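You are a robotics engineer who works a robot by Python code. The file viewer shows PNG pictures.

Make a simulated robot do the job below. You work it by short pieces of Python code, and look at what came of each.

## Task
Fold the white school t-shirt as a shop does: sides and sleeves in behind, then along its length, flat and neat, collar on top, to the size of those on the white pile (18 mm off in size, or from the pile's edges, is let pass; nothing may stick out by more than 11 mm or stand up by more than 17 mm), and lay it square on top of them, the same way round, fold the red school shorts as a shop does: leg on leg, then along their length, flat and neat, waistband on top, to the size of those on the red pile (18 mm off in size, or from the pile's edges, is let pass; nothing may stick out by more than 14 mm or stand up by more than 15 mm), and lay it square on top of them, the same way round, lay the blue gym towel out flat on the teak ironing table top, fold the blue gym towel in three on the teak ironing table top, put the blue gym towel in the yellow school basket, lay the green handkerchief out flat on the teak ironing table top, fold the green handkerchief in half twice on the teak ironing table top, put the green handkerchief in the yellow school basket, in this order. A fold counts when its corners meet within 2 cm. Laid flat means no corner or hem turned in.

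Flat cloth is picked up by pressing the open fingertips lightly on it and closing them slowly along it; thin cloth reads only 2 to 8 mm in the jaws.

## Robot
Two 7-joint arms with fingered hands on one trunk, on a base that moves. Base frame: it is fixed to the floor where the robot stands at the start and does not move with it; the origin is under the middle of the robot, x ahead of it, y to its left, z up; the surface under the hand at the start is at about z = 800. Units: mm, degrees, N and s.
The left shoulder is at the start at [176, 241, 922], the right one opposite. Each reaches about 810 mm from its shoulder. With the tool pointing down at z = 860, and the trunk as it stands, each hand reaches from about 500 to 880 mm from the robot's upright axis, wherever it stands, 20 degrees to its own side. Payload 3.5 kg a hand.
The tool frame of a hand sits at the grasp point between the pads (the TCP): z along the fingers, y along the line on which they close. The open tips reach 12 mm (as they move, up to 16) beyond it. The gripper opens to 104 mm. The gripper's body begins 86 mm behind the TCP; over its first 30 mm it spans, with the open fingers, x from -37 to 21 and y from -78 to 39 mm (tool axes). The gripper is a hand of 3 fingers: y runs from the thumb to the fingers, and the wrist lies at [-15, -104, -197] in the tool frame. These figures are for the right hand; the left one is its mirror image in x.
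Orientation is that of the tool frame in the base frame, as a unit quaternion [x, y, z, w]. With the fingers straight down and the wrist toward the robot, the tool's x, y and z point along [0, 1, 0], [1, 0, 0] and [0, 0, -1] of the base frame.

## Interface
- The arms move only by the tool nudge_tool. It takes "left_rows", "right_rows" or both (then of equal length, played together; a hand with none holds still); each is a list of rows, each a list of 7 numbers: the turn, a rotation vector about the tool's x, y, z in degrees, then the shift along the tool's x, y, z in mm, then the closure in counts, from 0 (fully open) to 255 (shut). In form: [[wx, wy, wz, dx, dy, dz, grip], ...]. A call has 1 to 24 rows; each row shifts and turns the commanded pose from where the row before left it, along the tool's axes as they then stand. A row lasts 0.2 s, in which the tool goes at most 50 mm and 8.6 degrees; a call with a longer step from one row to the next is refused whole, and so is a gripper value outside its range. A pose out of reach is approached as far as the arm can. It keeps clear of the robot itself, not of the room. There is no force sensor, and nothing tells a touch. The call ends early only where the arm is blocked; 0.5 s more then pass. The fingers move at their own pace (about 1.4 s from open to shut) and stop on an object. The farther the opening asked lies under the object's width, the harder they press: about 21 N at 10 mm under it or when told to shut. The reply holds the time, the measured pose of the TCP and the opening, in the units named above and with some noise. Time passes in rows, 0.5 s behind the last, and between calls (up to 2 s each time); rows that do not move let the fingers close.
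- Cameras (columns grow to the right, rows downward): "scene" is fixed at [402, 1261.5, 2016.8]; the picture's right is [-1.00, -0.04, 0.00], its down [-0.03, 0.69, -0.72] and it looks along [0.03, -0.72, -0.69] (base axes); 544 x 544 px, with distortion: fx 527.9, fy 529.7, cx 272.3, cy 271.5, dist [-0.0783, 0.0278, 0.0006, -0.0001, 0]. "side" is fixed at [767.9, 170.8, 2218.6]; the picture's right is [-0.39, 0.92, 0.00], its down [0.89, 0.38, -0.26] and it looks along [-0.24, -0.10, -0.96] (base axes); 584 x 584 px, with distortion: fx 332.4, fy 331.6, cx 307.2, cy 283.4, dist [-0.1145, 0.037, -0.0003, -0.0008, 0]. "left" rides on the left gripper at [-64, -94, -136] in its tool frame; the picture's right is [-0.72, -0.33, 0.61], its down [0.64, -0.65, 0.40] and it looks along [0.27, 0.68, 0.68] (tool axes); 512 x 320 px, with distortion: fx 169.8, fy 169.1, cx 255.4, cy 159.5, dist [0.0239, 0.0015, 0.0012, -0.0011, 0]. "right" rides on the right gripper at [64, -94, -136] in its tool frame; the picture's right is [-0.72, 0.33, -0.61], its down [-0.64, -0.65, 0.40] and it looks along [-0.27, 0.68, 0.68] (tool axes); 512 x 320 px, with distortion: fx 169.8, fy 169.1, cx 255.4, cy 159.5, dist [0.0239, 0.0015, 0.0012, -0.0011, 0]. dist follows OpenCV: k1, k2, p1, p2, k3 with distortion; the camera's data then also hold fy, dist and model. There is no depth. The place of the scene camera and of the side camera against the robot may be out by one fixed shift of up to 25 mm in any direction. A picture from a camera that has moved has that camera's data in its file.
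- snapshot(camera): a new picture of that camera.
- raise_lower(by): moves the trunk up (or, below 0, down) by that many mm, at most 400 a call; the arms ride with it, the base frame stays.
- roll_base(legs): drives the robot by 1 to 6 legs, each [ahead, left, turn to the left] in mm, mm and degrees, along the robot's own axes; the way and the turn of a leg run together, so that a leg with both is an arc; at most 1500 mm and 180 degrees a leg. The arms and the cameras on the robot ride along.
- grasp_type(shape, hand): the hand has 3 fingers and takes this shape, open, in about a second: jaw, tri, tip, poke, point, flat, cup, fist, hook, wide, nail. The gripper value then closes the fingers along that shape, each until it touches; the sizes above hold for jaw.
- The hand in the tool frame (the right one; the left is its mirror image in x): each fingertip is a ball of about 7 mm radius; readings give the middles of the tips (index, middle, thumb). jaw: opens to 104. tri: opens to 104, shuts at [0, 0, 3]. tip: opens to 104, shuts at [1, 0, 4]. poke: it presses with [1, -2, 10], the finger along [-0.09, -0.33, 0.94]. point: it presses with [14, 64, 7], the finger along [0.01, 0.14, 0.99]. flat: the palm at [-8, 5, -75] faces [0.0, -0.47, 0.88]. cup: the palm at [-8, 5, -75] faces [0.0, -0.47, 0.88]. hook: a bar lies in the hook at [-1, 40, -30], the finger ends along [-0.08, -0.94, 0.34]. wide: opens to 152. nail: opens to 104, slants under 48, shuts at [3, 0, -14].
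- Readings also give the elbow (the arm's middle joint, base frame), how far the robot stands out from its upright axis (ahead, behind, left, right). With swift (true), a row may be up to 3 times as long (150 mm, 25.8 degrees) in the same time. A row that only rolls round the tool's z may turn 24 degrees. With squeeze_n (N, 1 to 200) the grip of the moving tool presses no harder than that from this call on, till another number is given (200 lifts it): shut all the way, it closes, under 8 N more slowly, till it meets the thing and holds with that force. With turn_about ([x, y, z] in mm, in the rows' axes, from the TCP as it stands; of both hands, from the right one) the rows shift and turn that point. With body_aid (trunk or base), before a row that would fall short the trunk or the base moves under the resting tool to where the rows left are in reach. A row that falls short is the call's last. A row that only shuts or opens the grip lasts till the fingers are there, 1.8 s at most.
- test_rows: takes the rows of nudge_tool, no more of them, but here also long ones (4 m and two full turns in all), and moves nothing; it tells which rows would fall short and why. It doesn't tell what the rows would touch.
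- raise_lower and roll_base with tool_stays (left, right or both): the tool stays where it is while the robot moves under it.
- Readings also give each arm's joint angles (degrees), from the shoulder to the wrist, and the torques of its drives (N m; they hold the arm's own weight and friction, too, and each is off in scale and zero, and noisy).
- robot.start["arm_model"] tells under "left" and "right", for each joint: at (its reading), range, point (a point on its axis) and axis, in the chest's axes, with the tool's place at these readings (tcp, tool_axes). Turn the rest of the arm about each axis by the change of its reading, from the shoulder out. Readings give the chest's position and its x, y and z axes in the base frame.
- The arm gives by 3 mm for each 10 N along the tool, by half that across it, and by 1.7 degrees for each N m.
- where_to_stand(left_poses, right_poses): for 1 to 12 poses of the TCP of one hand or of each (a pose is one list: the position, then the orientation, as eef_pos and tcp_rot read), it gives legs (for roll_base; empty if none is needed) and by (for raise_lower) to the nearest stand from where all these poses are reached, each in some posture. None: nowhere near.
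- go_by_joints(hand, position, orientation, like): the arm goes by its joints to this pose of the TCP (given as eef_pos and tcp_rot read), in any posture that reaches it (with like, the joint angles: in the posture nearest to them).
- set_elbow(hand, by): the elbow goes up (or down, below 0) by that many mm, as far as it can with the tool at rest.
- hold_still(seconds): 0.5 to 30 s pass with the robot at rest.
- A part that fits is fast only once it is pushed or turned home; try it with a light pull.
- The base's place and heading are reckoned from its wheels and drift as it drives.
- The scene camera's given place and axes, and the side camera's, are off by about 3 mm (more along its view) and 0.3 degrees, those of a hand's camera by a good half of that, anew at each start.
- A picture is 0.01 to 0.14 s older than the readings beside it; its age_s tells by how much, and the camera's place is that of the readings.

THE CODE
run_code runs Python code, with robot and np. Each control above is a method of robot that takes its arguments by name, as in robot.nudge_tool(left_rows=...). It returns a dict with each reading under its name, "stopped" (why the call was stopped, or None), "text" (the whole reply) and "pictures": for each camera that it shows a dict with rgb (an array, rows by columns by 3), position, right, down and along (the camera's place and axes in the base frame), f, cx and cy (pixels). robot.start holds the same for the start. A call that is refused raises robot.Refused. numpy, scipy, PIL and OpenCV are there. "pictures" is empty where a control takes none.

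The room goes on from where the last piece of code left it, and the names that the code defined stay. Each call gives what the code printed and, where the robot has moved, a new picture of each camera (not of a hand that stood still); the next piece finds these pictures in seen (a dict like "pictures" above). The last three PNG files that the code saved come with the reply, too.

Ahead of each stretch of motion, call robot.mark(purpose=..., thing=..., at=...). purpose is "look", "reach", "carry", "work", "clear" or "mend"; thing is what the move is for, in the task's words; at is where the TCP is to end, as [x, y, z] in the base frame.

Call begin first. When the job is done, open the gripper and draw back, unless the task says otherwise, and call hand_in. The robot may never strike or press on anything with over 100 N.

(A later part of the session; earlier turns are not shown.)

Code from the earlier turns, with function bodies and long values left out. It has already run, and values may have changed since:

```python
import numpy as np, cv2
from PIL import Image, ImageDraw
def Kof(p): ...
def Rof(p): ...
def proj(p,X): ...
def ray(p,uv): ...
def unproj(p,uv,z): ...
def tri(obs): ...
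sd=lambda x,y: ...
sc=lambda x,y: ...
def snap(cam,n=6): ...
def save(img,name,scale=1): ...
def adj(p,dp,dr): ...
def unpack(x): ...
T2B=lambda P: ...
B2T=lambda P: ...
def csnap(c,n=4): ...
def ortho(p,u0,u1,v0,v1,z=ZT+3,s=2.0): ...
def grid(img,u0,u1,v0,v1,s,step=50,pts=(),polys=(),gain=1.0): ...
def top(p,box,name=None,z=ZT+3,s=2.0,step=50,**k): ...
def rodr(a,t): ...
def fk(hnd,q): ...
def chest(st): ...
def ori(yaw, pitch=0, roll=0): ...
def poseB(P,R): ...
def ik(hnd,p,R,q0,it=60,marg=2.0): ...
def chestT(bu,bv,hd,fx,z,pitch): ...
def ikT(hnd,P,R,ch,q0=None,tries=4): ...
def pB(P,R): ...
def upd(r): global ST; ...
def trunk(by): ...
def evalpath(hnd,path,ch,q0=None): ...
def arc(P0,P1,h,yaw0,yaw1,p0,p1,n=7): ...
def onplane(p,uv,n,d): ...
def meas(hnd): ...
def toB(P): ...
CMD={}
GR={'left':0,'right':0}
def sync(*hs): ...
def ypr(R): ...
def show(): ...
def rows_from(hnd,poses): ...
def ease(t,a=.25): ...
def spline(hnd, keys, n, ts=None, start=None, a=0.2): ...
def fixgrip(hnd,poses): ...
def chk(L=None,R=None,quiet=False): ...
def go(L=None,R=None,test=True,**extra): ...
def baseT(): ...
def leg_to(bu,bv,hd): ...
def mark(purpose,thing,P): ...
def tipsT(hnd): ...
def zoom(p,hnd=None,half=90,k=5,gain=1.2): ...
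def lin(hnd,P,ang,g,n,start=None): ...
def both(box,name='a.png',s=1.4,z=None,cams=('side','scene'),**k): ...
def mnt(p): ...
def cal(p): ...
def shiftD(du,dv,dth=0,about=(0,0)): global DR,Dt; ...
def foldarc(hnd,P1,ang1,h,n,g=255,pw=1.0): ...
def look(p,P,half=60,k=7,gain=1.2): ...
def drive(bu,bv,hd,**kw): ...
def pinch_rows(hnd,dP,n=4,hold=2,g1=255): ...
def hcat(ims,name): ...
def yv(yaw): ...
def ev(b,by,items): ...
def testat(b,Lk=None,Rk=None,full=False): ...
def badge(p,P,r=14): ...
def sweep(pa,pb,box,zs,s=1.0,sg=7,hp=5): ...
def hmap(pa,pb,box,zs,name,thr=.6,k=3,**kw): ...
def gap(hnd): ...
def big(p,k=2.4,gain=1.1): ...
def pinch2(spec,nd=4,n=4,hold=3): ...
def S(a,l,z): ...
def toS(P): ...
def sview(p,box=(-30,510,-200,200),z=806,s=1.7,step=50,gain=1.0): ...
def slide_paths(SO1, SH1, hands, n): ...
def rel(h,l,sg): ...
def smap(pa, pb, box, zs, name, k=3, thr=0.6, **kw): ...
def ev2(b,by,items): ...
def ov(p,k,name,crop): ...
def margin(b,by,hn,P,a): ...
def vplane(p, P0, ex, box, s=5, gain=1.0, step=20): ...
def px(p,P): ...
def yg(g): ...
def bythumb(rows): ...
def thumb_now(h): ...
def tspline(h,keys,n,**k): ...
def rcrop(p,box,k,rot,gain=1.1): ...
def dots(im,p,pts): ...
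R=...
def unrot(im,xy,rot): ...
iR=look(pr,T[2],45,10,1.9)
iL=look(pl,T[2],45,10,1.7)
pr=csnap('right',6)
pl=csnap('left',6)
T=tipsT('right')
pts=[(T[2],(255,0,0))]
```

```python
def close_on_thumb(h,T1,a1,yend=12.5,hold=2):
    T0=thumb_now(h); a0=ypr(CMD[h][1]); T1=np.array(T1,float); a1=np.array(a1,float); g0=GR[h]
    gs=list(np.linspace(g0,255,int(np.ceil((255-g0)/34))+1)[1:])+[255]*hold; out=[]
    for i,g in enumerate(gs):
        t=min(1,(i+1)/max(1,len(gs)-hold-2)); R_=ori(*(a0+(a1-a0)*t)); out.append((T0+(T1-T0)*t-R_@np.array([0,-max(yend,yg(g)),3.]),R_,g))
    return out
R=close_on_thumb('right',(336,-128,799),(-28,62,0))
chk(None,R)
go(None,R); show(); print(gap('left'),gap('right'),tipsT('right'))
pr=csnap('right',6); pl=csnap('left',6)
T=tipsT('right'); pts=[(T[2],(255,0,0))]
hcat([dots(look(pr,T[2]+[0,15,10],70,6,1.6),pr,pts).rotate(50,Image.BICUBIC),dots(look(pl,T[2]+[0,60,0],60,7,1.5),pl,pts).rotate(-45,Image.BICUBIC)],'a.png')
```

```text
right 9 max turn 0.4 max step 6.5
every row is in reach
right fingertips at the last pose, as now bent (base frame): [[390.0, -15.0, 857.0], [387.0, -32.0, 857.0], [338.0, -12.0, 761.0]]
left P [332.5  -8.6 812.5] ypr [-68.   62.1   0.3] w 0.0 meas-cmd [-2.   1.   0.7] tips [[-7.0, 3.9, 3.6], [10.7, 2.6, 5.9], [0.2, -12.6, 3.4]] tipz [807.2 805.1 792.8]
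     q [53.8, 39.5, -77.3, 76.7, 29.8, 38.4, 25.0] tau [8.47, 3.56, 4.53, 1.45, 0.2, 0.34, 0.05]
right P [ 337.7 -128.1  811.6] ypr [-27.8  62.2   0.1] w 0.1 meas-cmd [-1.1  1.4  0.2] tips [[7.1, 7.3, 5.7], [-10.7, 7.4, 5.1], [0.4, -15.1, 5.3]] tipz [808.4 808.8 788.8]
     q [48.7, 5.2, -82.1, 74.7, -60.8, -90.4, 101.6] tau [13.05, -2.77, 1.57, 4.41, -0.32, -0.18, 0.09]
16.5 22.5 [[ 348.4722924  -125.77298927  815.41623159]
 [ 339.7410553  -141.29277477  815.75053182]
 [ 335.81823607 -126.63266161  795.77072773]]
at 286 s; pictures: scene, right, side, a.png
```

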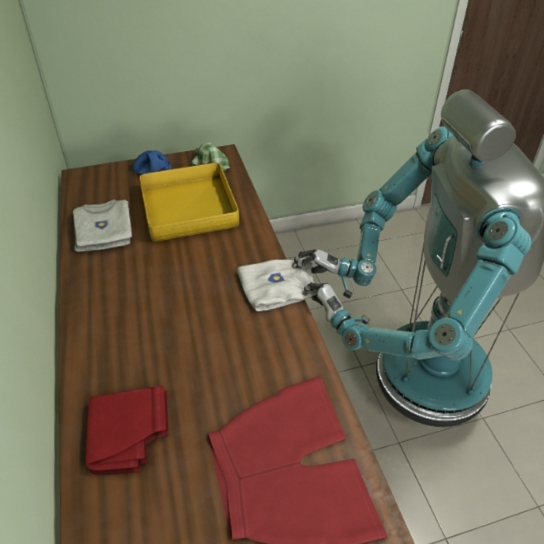

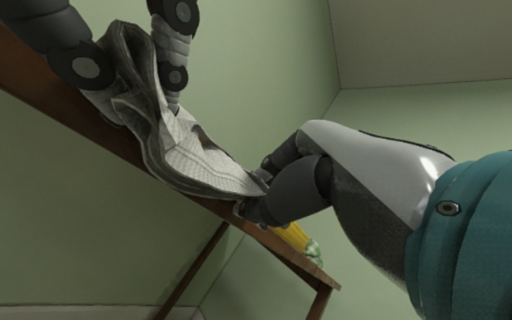

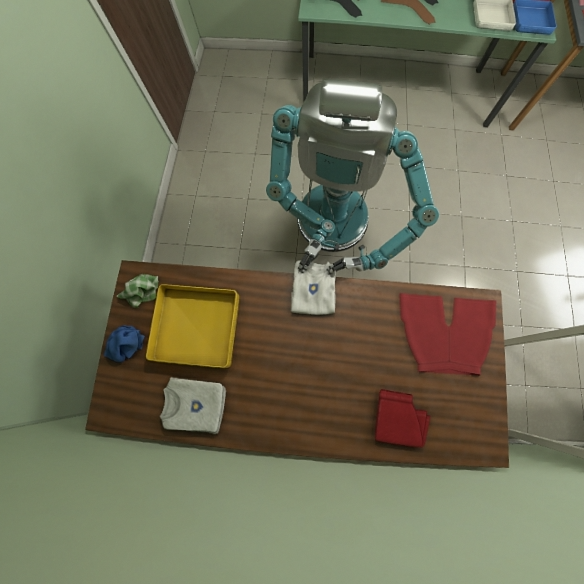

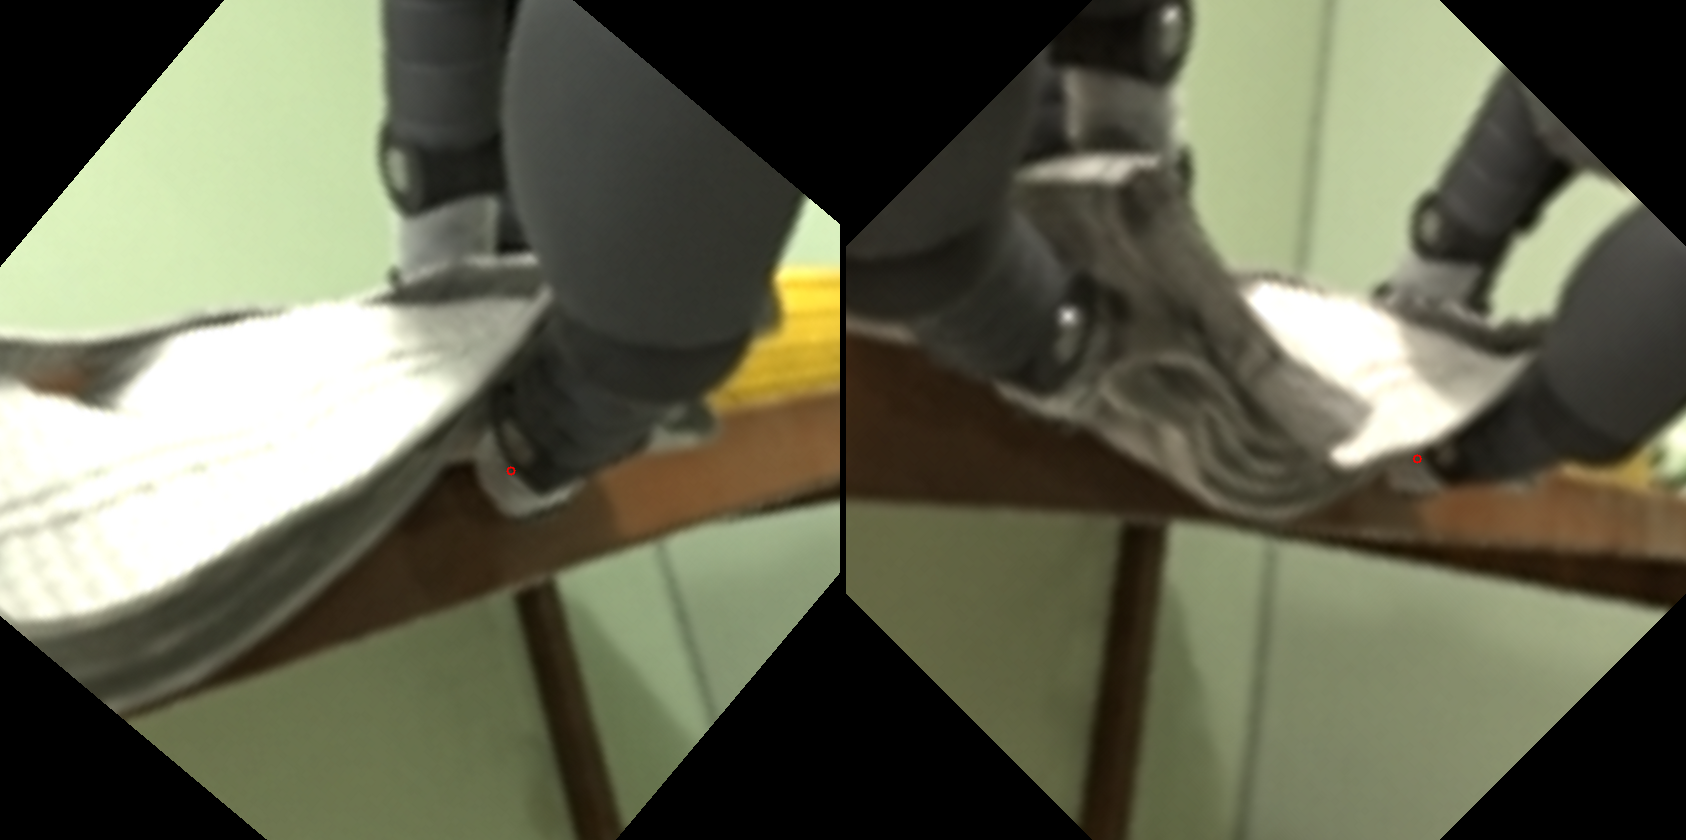

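```python
T=tipsT('left'); pts=[(T[2],(255,0,0)),(T[0],(0,0,255)),(T[1],(0,0,255))]
pr=csnap('right',10)
im=dots(look(pr,T[2],70,7,1.9),pr,pts).rotate(40,Image.BICUBIC)
ps=csnap('side',8)
hcat([im,sview(ps,(-60,240,-130,130),z=820,s=3)],'a.png')
```

```text
at 287 s; pictures: a.png
```

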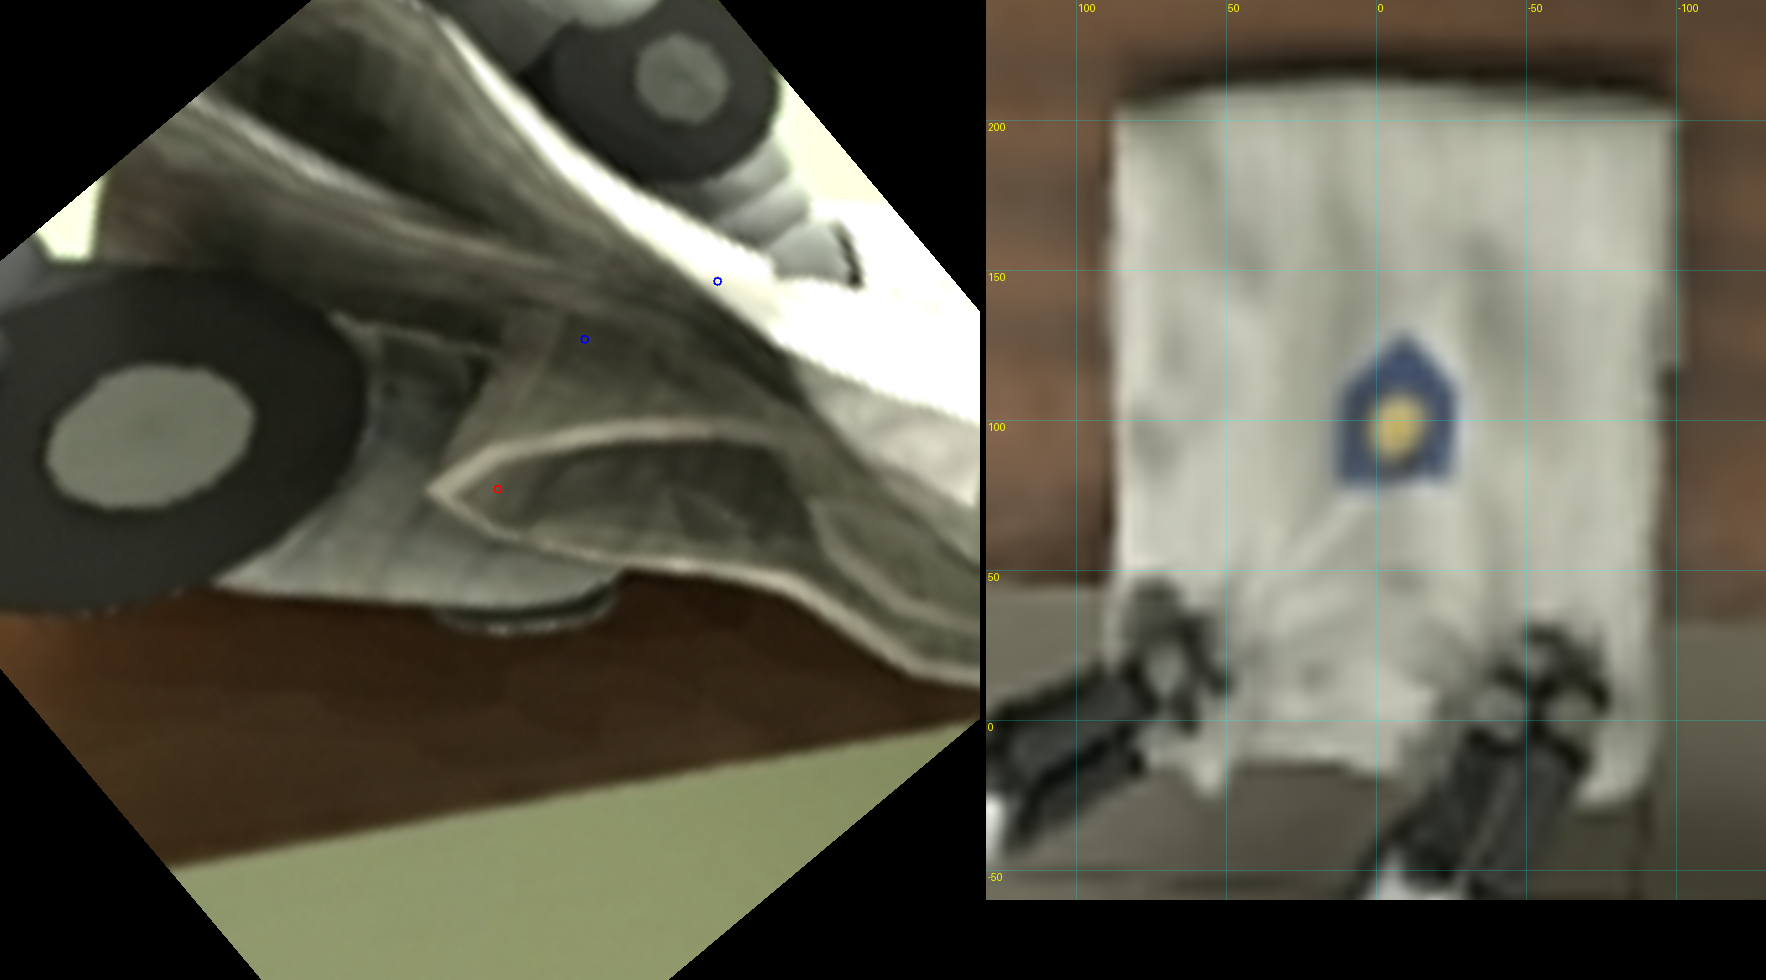

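```python
P,R_=CMD['left']
L=[(P+[0,0,-1],R_,180),(P+[0,0,-1],R_,180),(P+[1,-6,-1],R_,180),(P+[1,-13,-1],R_,180),(P+[1,-16,-1],R_,180)]
cm=CMD['left']; CMD['left']=L[-1][:2]; GR['left']=180
print(thumb_now('left'))
L+=close_on_thumb('left',(334,-19,799),(-68,62,0))
CMD['left']=cm; GR['left']=255
chk(L,None)
mark('mend','white school t-shirt',L[-1][0])
go(L,None); show(); print(gap('left'),gap('right'),tipsT('left'))
T=tipsT('left'); pts=[(T[2],(255,0,0)),(T[0],(0,0,255)),(T[1],(0,0,255))]
pr=csnap('right',10); pl=csnap('left',6)
hcat([dots(look(pr,T[2],70,7,1.9),pr,pts).rotate(40,Image.BICUBIC),dots(look(pl,T[2],60,7,1.6),pl,pts).rotate(-45,Image.BICUBIC)],'a.png')
```

```text
[332.49413759 -18.27285974 789.43976124]
left 10 max turn 0.0 max step 7.0
every row is in reach
left fingertips at the last pose, as now bent (base frame): [[321.0, 76.0, 813.0], [335.0, 86.0, 811.0], [321.0, 86.0, 798.0]]
left P [334.9 -22.3 810.3] ypr [-68.   62.3   0.2] w 7.5 meas-cmd [-0.3 -0.4 -1.1] tips [[-5.2, 9.0, 3.5], [11.7, 9.5, 3.4], [-0.5, -9.6, 1.9]] tipz [809.6 810.2 793.9]
     q [53.7, 37.6, -76.9, 75.9, 29.6, 37.4, 24.6] tau [8.65, 3.66, 4.88, 1.81, 0.12, 0.44, 0.06]
right P [ 339.3 -129.1  812.6] ypr [-28.   62.4   0.2] w 0.1 meas-cmd [0.4 0.5 1.2] tips [[7.5, 6.3, 5.3], [-10.3, 6.5, 4.8], [0.2, -13.5, 3.9]] tipz [808.8 809.1 791.8]
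     q [48.7, 5.2, -82.1, 74.7, -60.9, -90.5, 101.7] tau [10.94, -3.49, 1.09, 3.86, 0.0, 0.27, 0.09]
19.1 20.0 [[332.77056055 -31.05047335 816.61959899]
 [348.49525402 -24.86168327 817.16995581]
 [333.41453208 -19.93261769 800.91645962]]
at 289 s; pictures: scene, left, side, a.png
```

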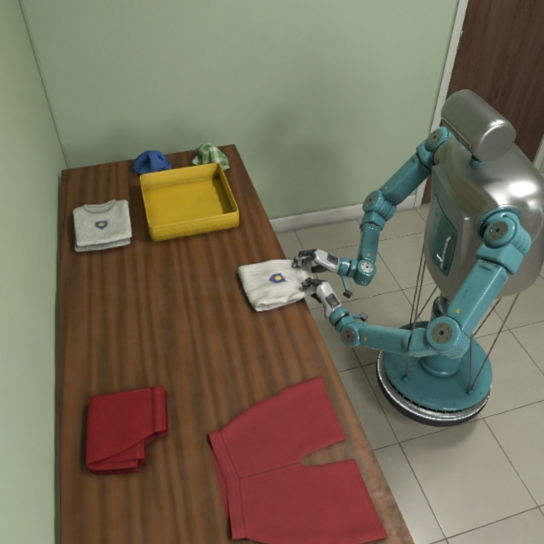

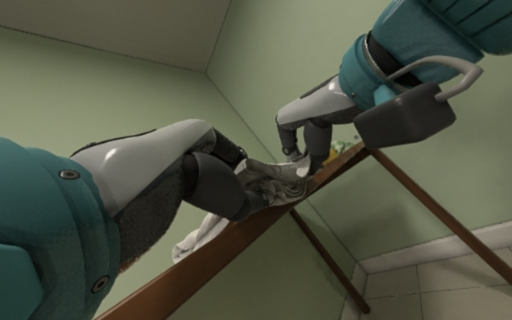

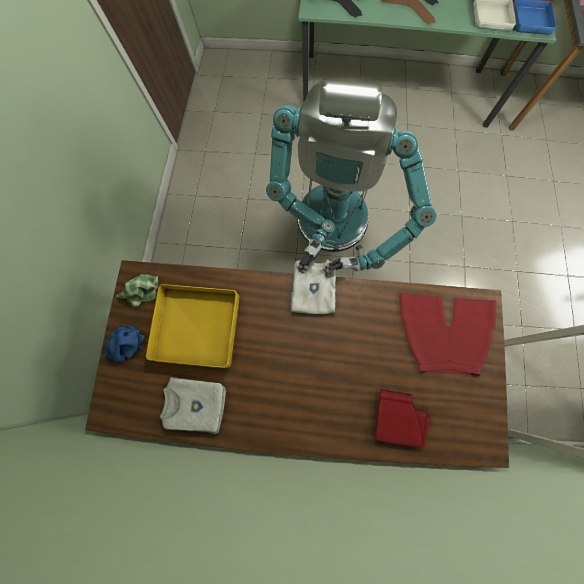

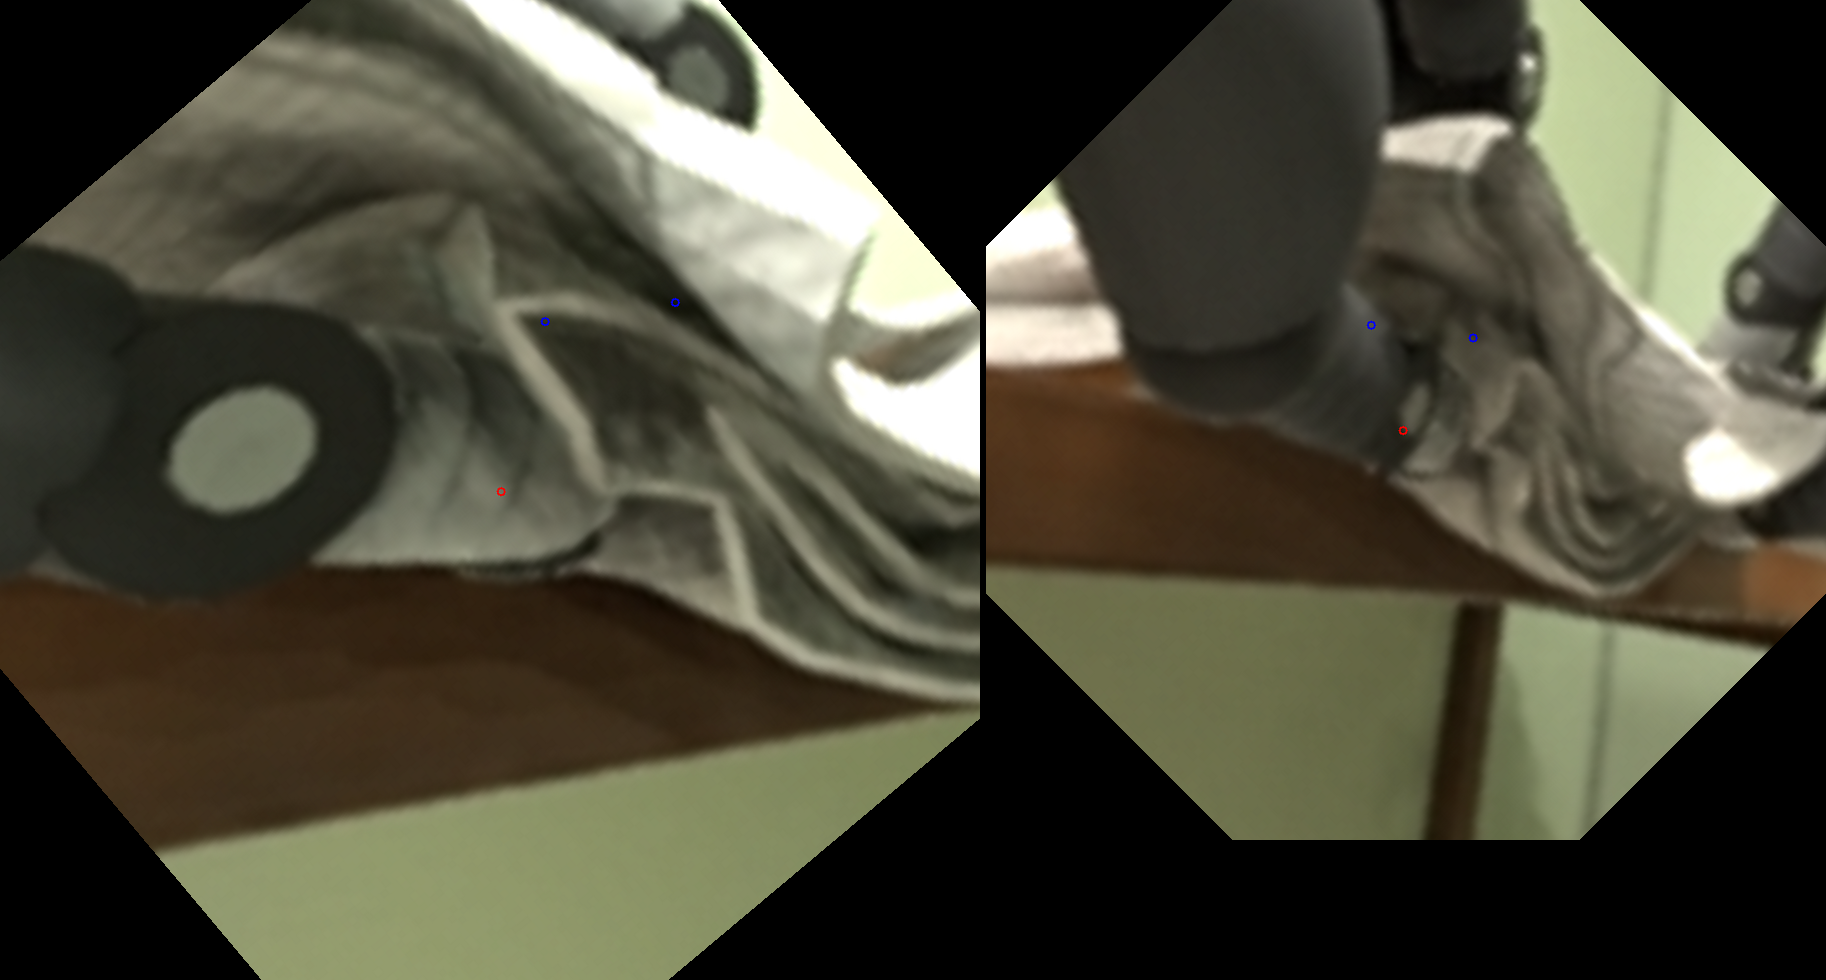

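```python
P,R_=CMD['left']
L=[(P+[0,6,0],R_,255),(P+[-1,13,0],R_,255),(P+[-1,18,0],R_,255),(P+[-1,18,0],R_,255)]
cm=CMD['left']; CMD['left']=L[-1][:2]
T0=thumb_now('left'); print(T0)
L2=tspline('left',[(T0+[0,2,-18],(-67,65,0),170),(T0+[2,2,-42],(-63,70,0),80),((341,-8,745),(-60,73,0),40)],8)
L+=L2; CMD['left']=cm
chk(L,None)
go(L,None); show()
pr=csnap('right',10); pl=csnap('left',6)
Q=np.array([330,0,785.]); pts=[(Q,(255,0,0))]
iR=dots(look(pr,Q,80,6,1.9),pr,pts); iL=dots(look(pl,Q,60,8,1.6),pl,pts)
hcat([iR.rotate(40,Image.BICUBIC),iL.rotate(-45,Image.BICUBIC)],'a.png')
```

```text
[333.79140214  -2.95878904 802.97326417]
left 12 max turn 2.3 max step 7.1
every row is in reach
left fingertips at the last pose, as now bent (base frame): [[334.0, 83.0, 802.0], [344.0, 96.0, 803.0], [332.0, 91.0, 786.0]]
left P [346.9 -16.7 794.5] ypr [-60.1  73.3   0.1] w 88.1 meas-cmd [-0.2  1.9 -0.6] tips [[-5.9, 50.6, 4.3], [10.5, 49.7, 4.4], [0.1, -52.4, 2.6]] tipz [834.7 833.9 736.6]
     q [45.2, 29.1, -69.1, 63.6, 32.7, 50.9, 15.5] tau [8.64, 2.39, 4.31, 3.23, 0.22, 0.71, 0.06]
right P [ 338.6 -128.9  812.7] ypr [-27.8  62.4   0.3] w 0.1 meas-cmd [-0.3  0.6  1.3] tips [[7.6, 5.2, 5.0], [-10.3, 6.5, 4.8], [0.2, -13.5, 3.9]] tipz [808.  809.2 791.9]
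     q [48.7, 5.2, -82.1, 74.8, -60.9, -90.5, 101.6] tau [11.2, -2.96, 1.39, 3.48, 0.03, 0.04, 0.04]
at 292 s; pictures: scene, left, side, a.png
```

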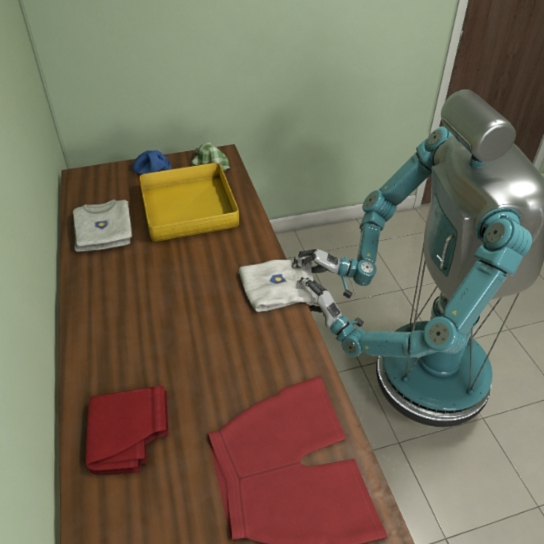

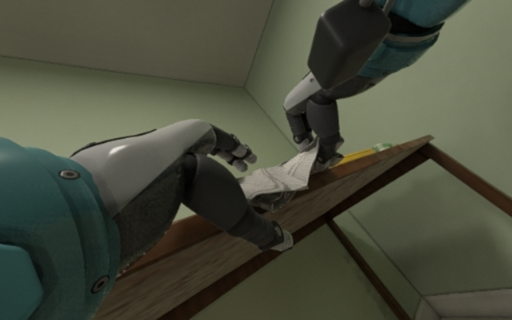

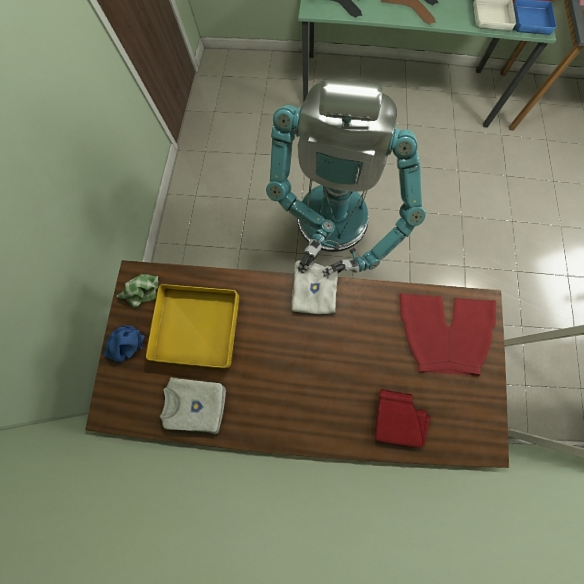

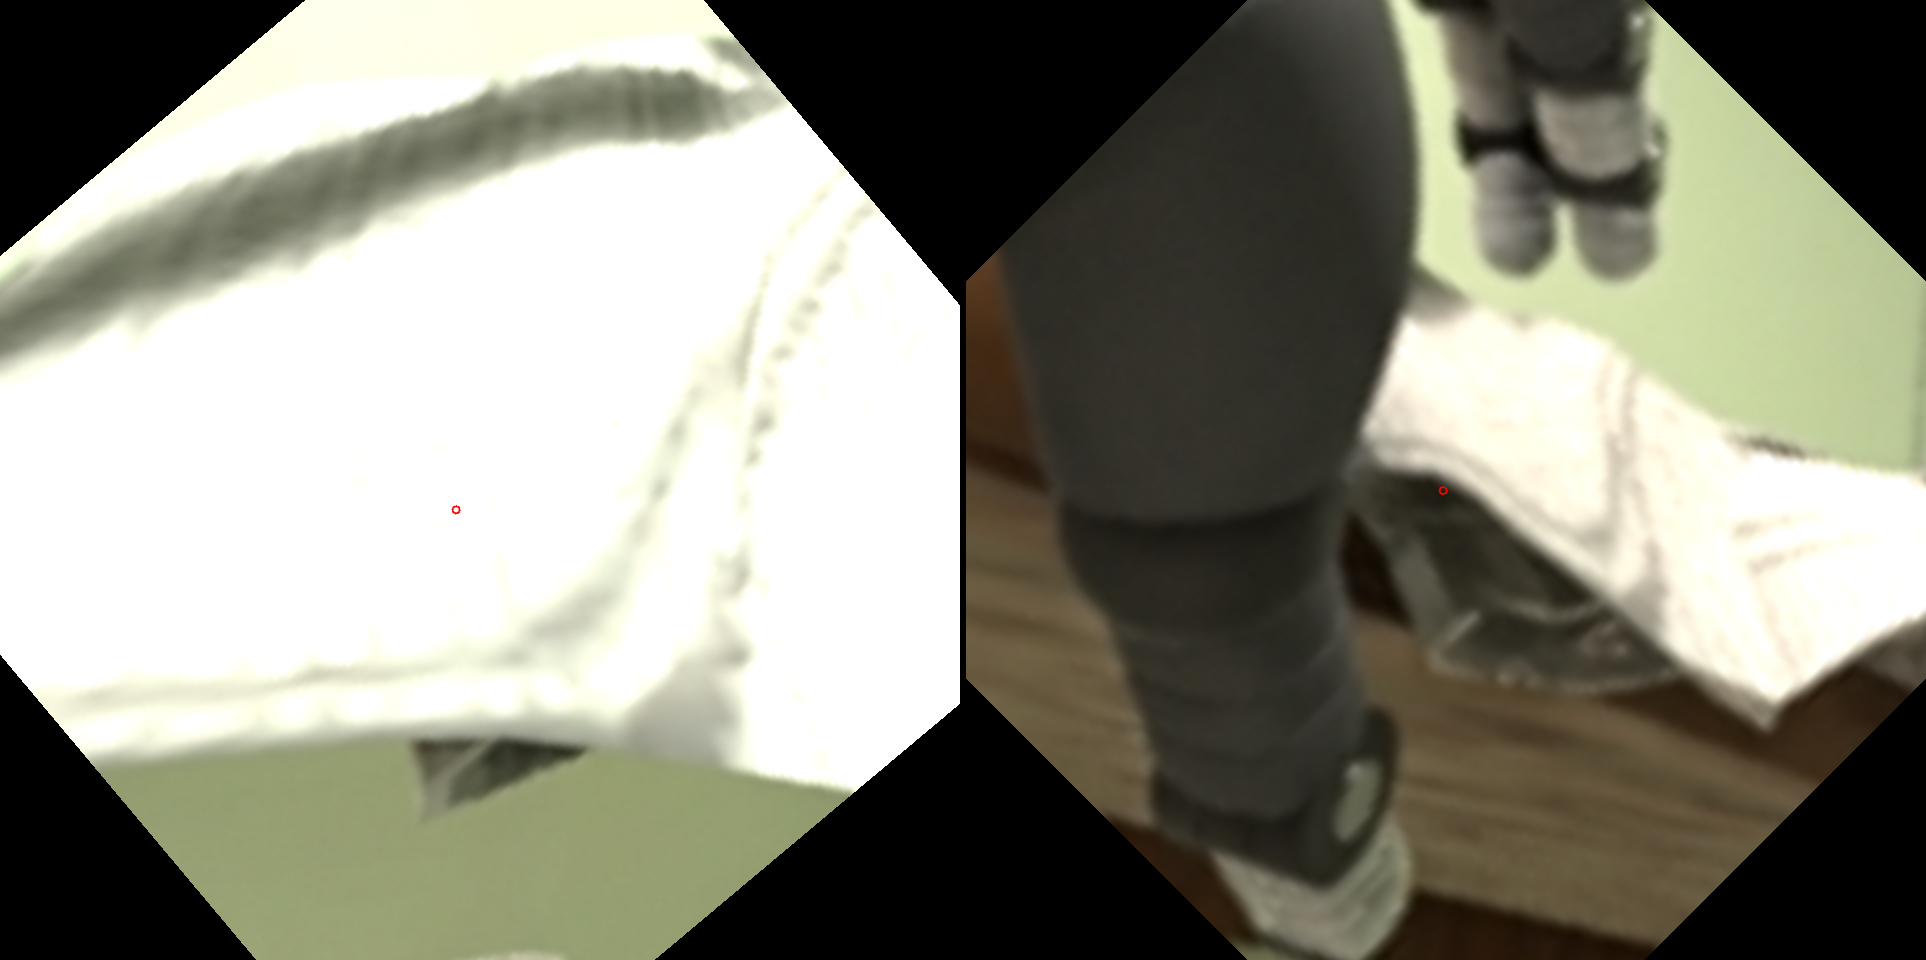

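```python
for nm,a,b in (('hem corner',(424,822),(1432-966,665)),('rib start',(625,720),(1610-966,585))):
    X,res=tri([(pr,unrot(iR,a,40)),(pl,unrot(iL,b,-45))]); print(nm,np.round(B2T(X),1),np.round(res,1))
ps=csnap('side',8)
hcat([big(pr,1.8,1.0),sview(ps,(-60,240,-130,130),z=820,s=2.5)],'a.png')
```

```text
hem corner [327.4  -1.9 767. ] [0.2 0.2]
rib start [309.1  -7.8 775. ] [1.2 1.2]
at 292 s; pictures: a.png
```

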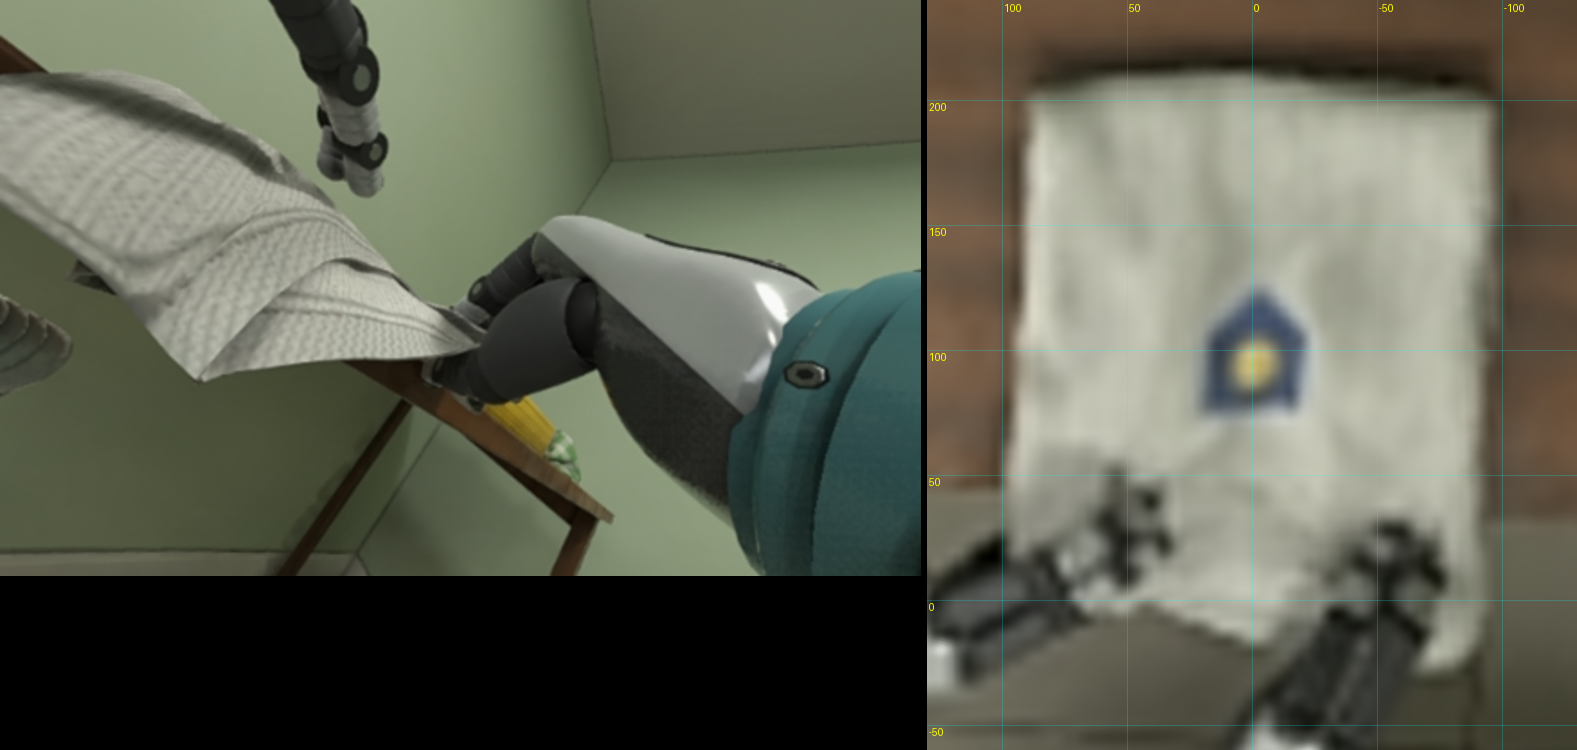

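```python
L=tspline('left',[((349,-22,743),(-60,73,0),40),((347,-23,755),(-60,73,0),40),((340,-22,770),(-61,72,0),40),((336,-21,785),(-63,68,0),40),((335,-20,796),(-66,64,0),40)],11)
chk(L,None)
go(L,None); show()
pr=csnap('right',10); pl=csnap('left',6)
T=tipsT('left'); pts=[(T[2],(255,0,0))]
iR=dots(look(pr,T[2],80,6,1.7),pr,pts); iL=dots(look(pl,T[2],60,8,1.6),pl,pts)
hcat([iR.rotate(40,Image.BICUBIC),iL.rotate(-45,Image.BICUBIC)],'a.png')
```

```text
left 11 max turn 2.3 max step 12.2
every row is in reach
left fingertips at the last pose, as now bent (base frame): [[348.0, 48.0, 887.0], [360.0, 60.0, 887.0], [322.0, 86.0, 795.0]]
left P [342.3 -36.3 843.6] ypr [-65.7  64.1  -0. ] w 88.7 meas-cmd [-0.8  1.9 -0. ] tips [[-5.9, 50.6, 4.3], [10.8, 50.9, 3.7], [0.1, -52.4, 2.6]] tipz [880.3 880.8 788.3]
     q [54.1, 37.2, -73.8, 80.5, 34.0, 32.2, 20.5] tau [9.37, 2.0, 5.45, 2.68, 0.16, 0.9, 0.01]
right P [ 338.6 -129.1  812.6] ypr [-27.8  62.4   0.3] w 0.1 meas-cmd [-0.2  0.5  1.2] tips [[7.6, 5.2, 5.0], [-10.3, 6.5, 4.8], [0.2, -13.5, 3.9]] tipz [807.9 809.1 791.8]
     q [48.7, 5.2, -82.1, 74.6, -60.9, -90.4, 101.8] tau [10.95, -2.88, 1.28, 3.56, 0.03, 0.04, 0.05]
at 295 s; pictures: scene, left, side, a.png
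```

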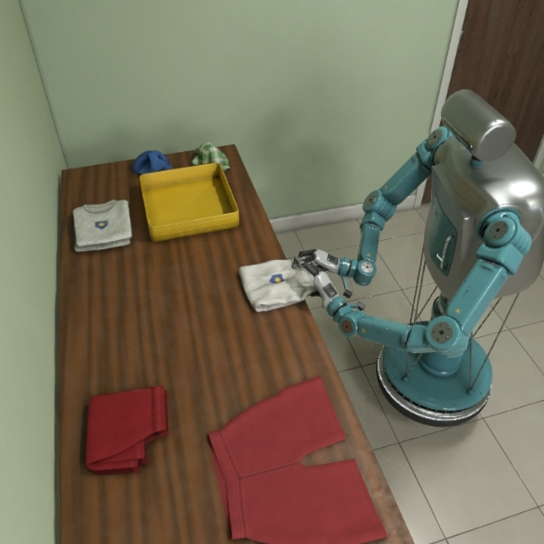

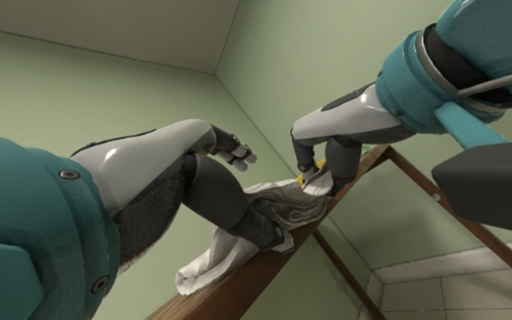

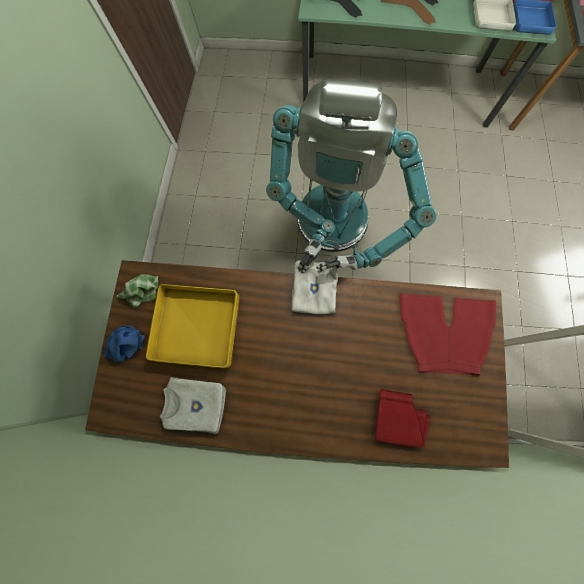

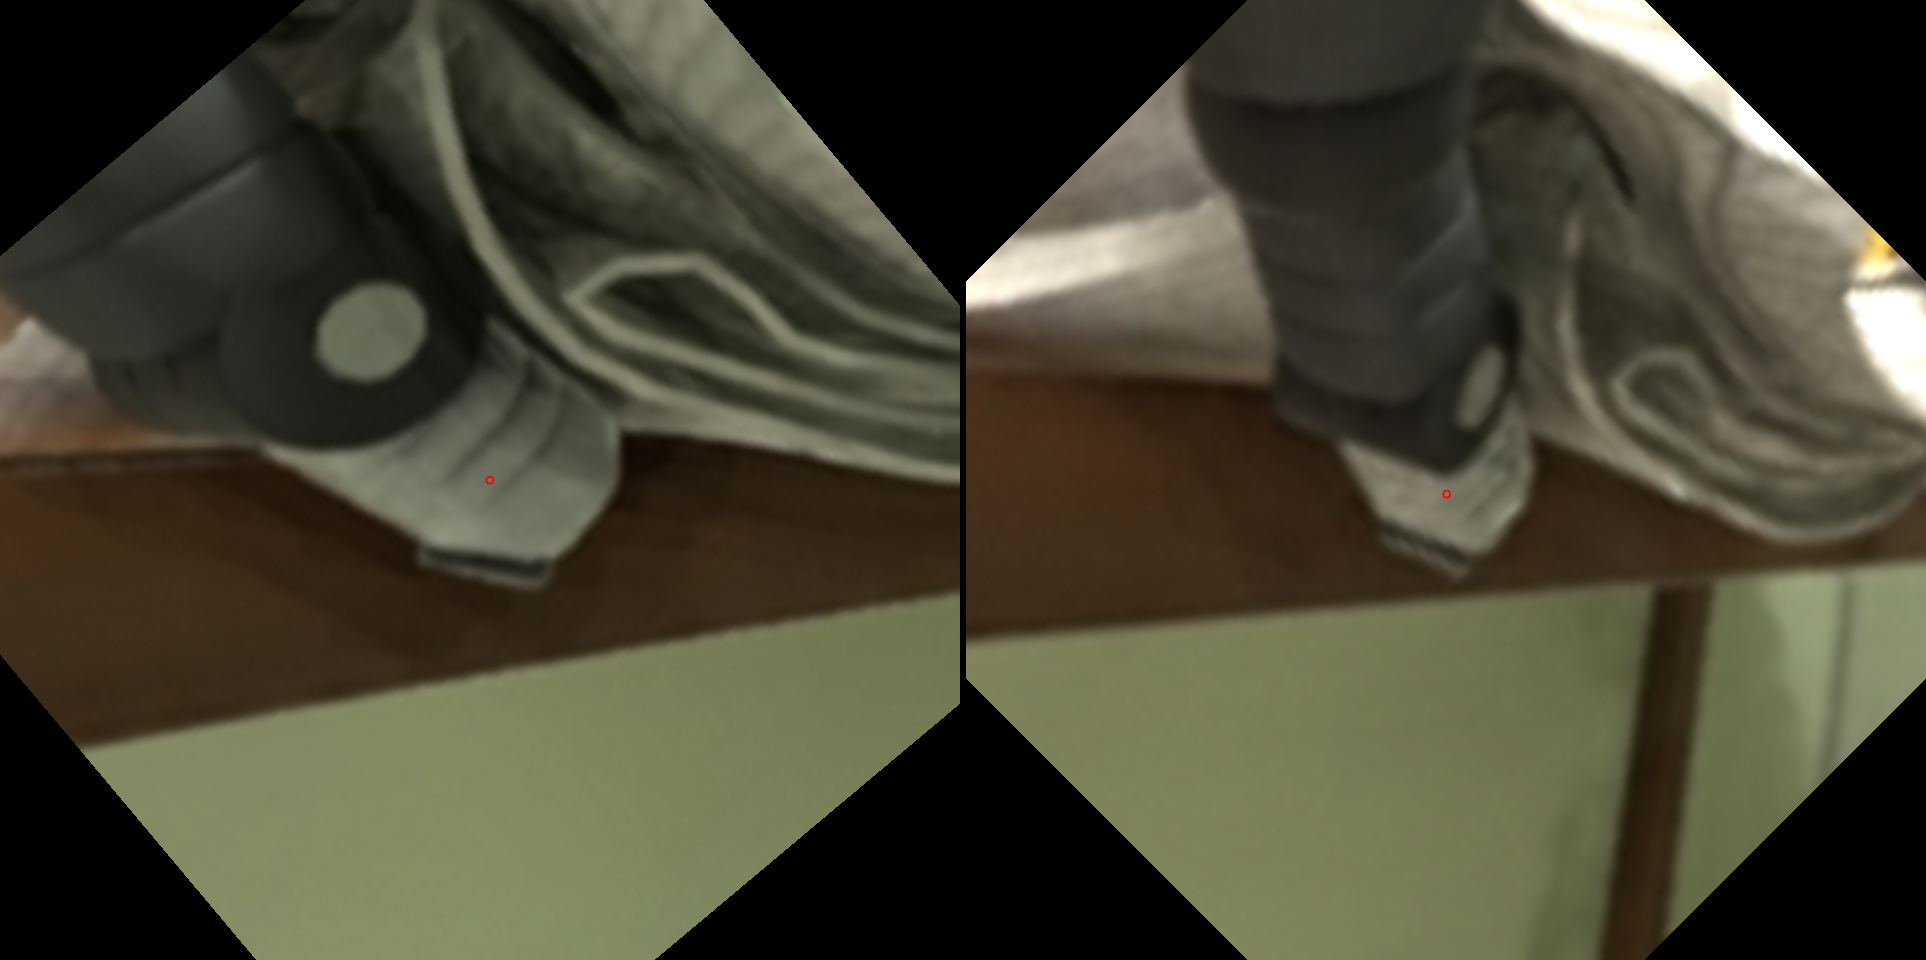

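```python
L=close_on_thumb('left',(335,-19,799),(-68,62,0))
go(L,None); show(); print(gap('left'),gap('right'),tipsT('left'))
pr=csnap('right',10); ps=csnap('side',8)
T=tipsT('left'); pts=[(T[2],(255,0,0))]
hcat([dots(look(pr,T[2],80,6,1.7),pr,pts).rotate(40,Image.BICUBIC),sview(ps,(-60,240,-130,130),z=820,s=3)],'a.png')
print(toS(CMD['left'][0]),toS(CMD['right'][0]))
```

```text
left P [335.9 -21.7 811.9] ypr [-67.8  62.1   0.1] w 0.1 meas-cmd [-0.3  0.2  0.5] tips [[-5.9, 6.5, 4.9], [11.5, 7.5, 6.6], [0.2, -14.9, 3.6]] tipz [808.3 808.5 790. ]
     q [54.2, 37.6, -77.6, 75.9, 31.0, 37.4, 23.7] tau [9.53, 3.63, 4.73, 2.18, 0.15, 0.51, 0.06]
right P [ 338.6 -129.   812.7] ypr [-27.8  62.4   0.3] w 0.1 meas-cmd [-0.3  0.5  1.3] tips [[7.6, 5.2, 5.0], [-10.3, 6.5, 4.8], [0.2, -13.5, 3.9]] tipz [808.  809.2 791.9]
     q [48.7, 5.2, -82.1, 74.6, -60.9, -90.4, 101.8] tau [11.09, -3.08, 1.4, 3.45, 0.02, -0.01, 0.03]
22.4 20.0 [[333.24029073 -30.78940208 815.34372486]
 [350.0966272  -26.04628061 815.47302873]
 [334.71937153 -18.14704989 797.04500219]]
[20.8 49. ] [ 17.8 -58.5]
at 298 s; pictures: scene, left, side, a.png
```

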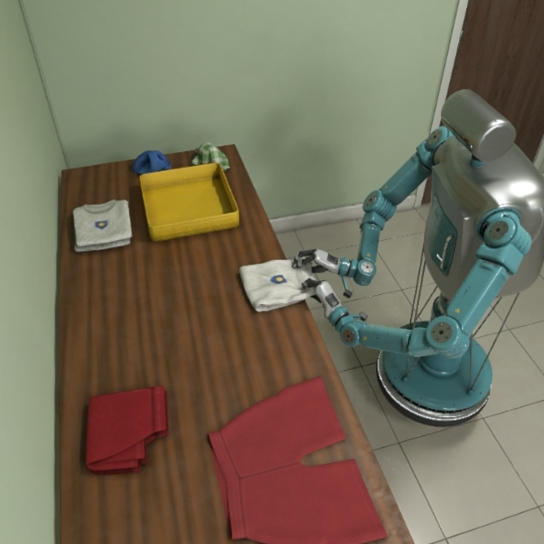

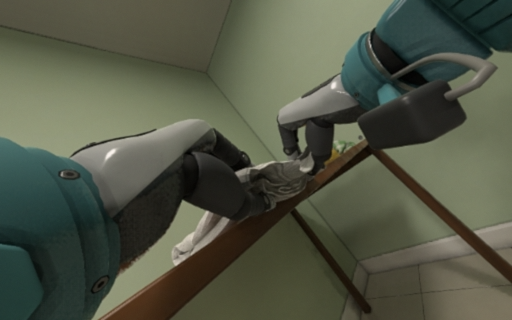

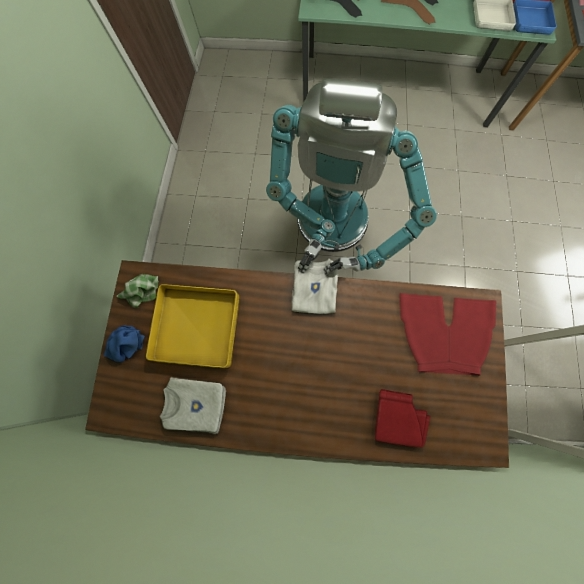

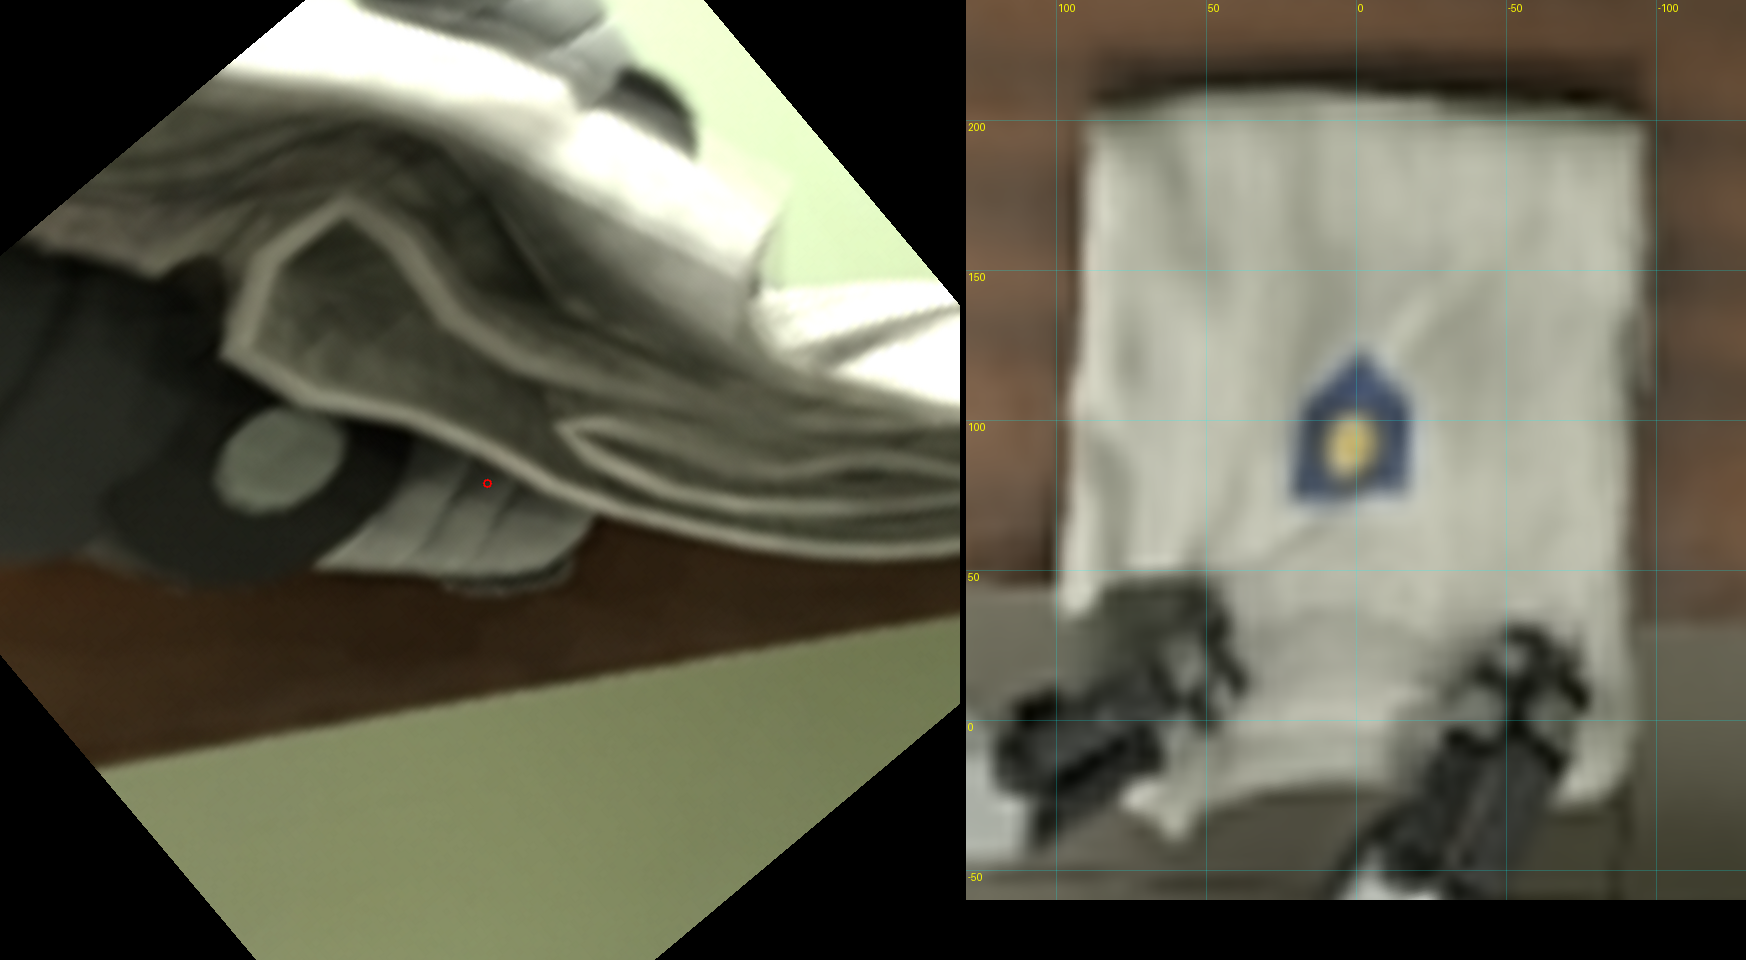

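```python
PL0,PR0=CMD['left'][0].copy(),CMD['right'][0].copy(); Wg=np.linalg.norm(PL0-PR0); print(Wg)
def pair(M,ax,z,w=None,zl=0):
    w=w or Wg; d=yv(ax+90)*w/2; M=np.array([M[0],M[1],z],float); return M+d+[0,0,zl],M-d
for by in (105,125):
  for b in ((140,-640,20),(140,-630,18),(140,-660,20),(140,-640,23)):
    s_=''
    for v,z in ((-450,1015),(-520,930),(-591,860)):
        A,Bq=pair((953,v),91,z)
        s_+=f" v{v}: L{margin(b,by,'left',A,(0,45 if v>-560 else 35,0))} R{margin(b,by,'right',Bq,(48,50,0))}"
    print(by,b,s_)
```

```text
107.55869283922857
105 (140, -640, 20)  v-450: L70 R20 v-520: L50 R40 v-591: L0 R40
105 (140, -630, 18)  v-450: L80 R10 v-520: L60 R30 v-591: L0 R30
105 (140, -660, 20)  v-450: L70 R10 v-520: L60 R30 v-591: L10 R30
105 (140, -640, 23)  v-450: L50 R30 v-520: L30 R50 v-591: L-30 R50
125 (140, -640, 20)  v-450: L60 R10 v-520: L40 R20 v-591: L-10 R20
125 (140, -630, 18)  v-450: L70 R0 v-520: L50 R20 v-591: L0 R20
125 (140, -660, 20)  v-450: L60 R0 v-520: L50 R20 v-591: L0 R20
125 (140, -640, 23)  v-450: L50 R20 v-520: L20 R40 v-591: L-40 R30
at 298 s; pictures: none, as the robot has not moved
```

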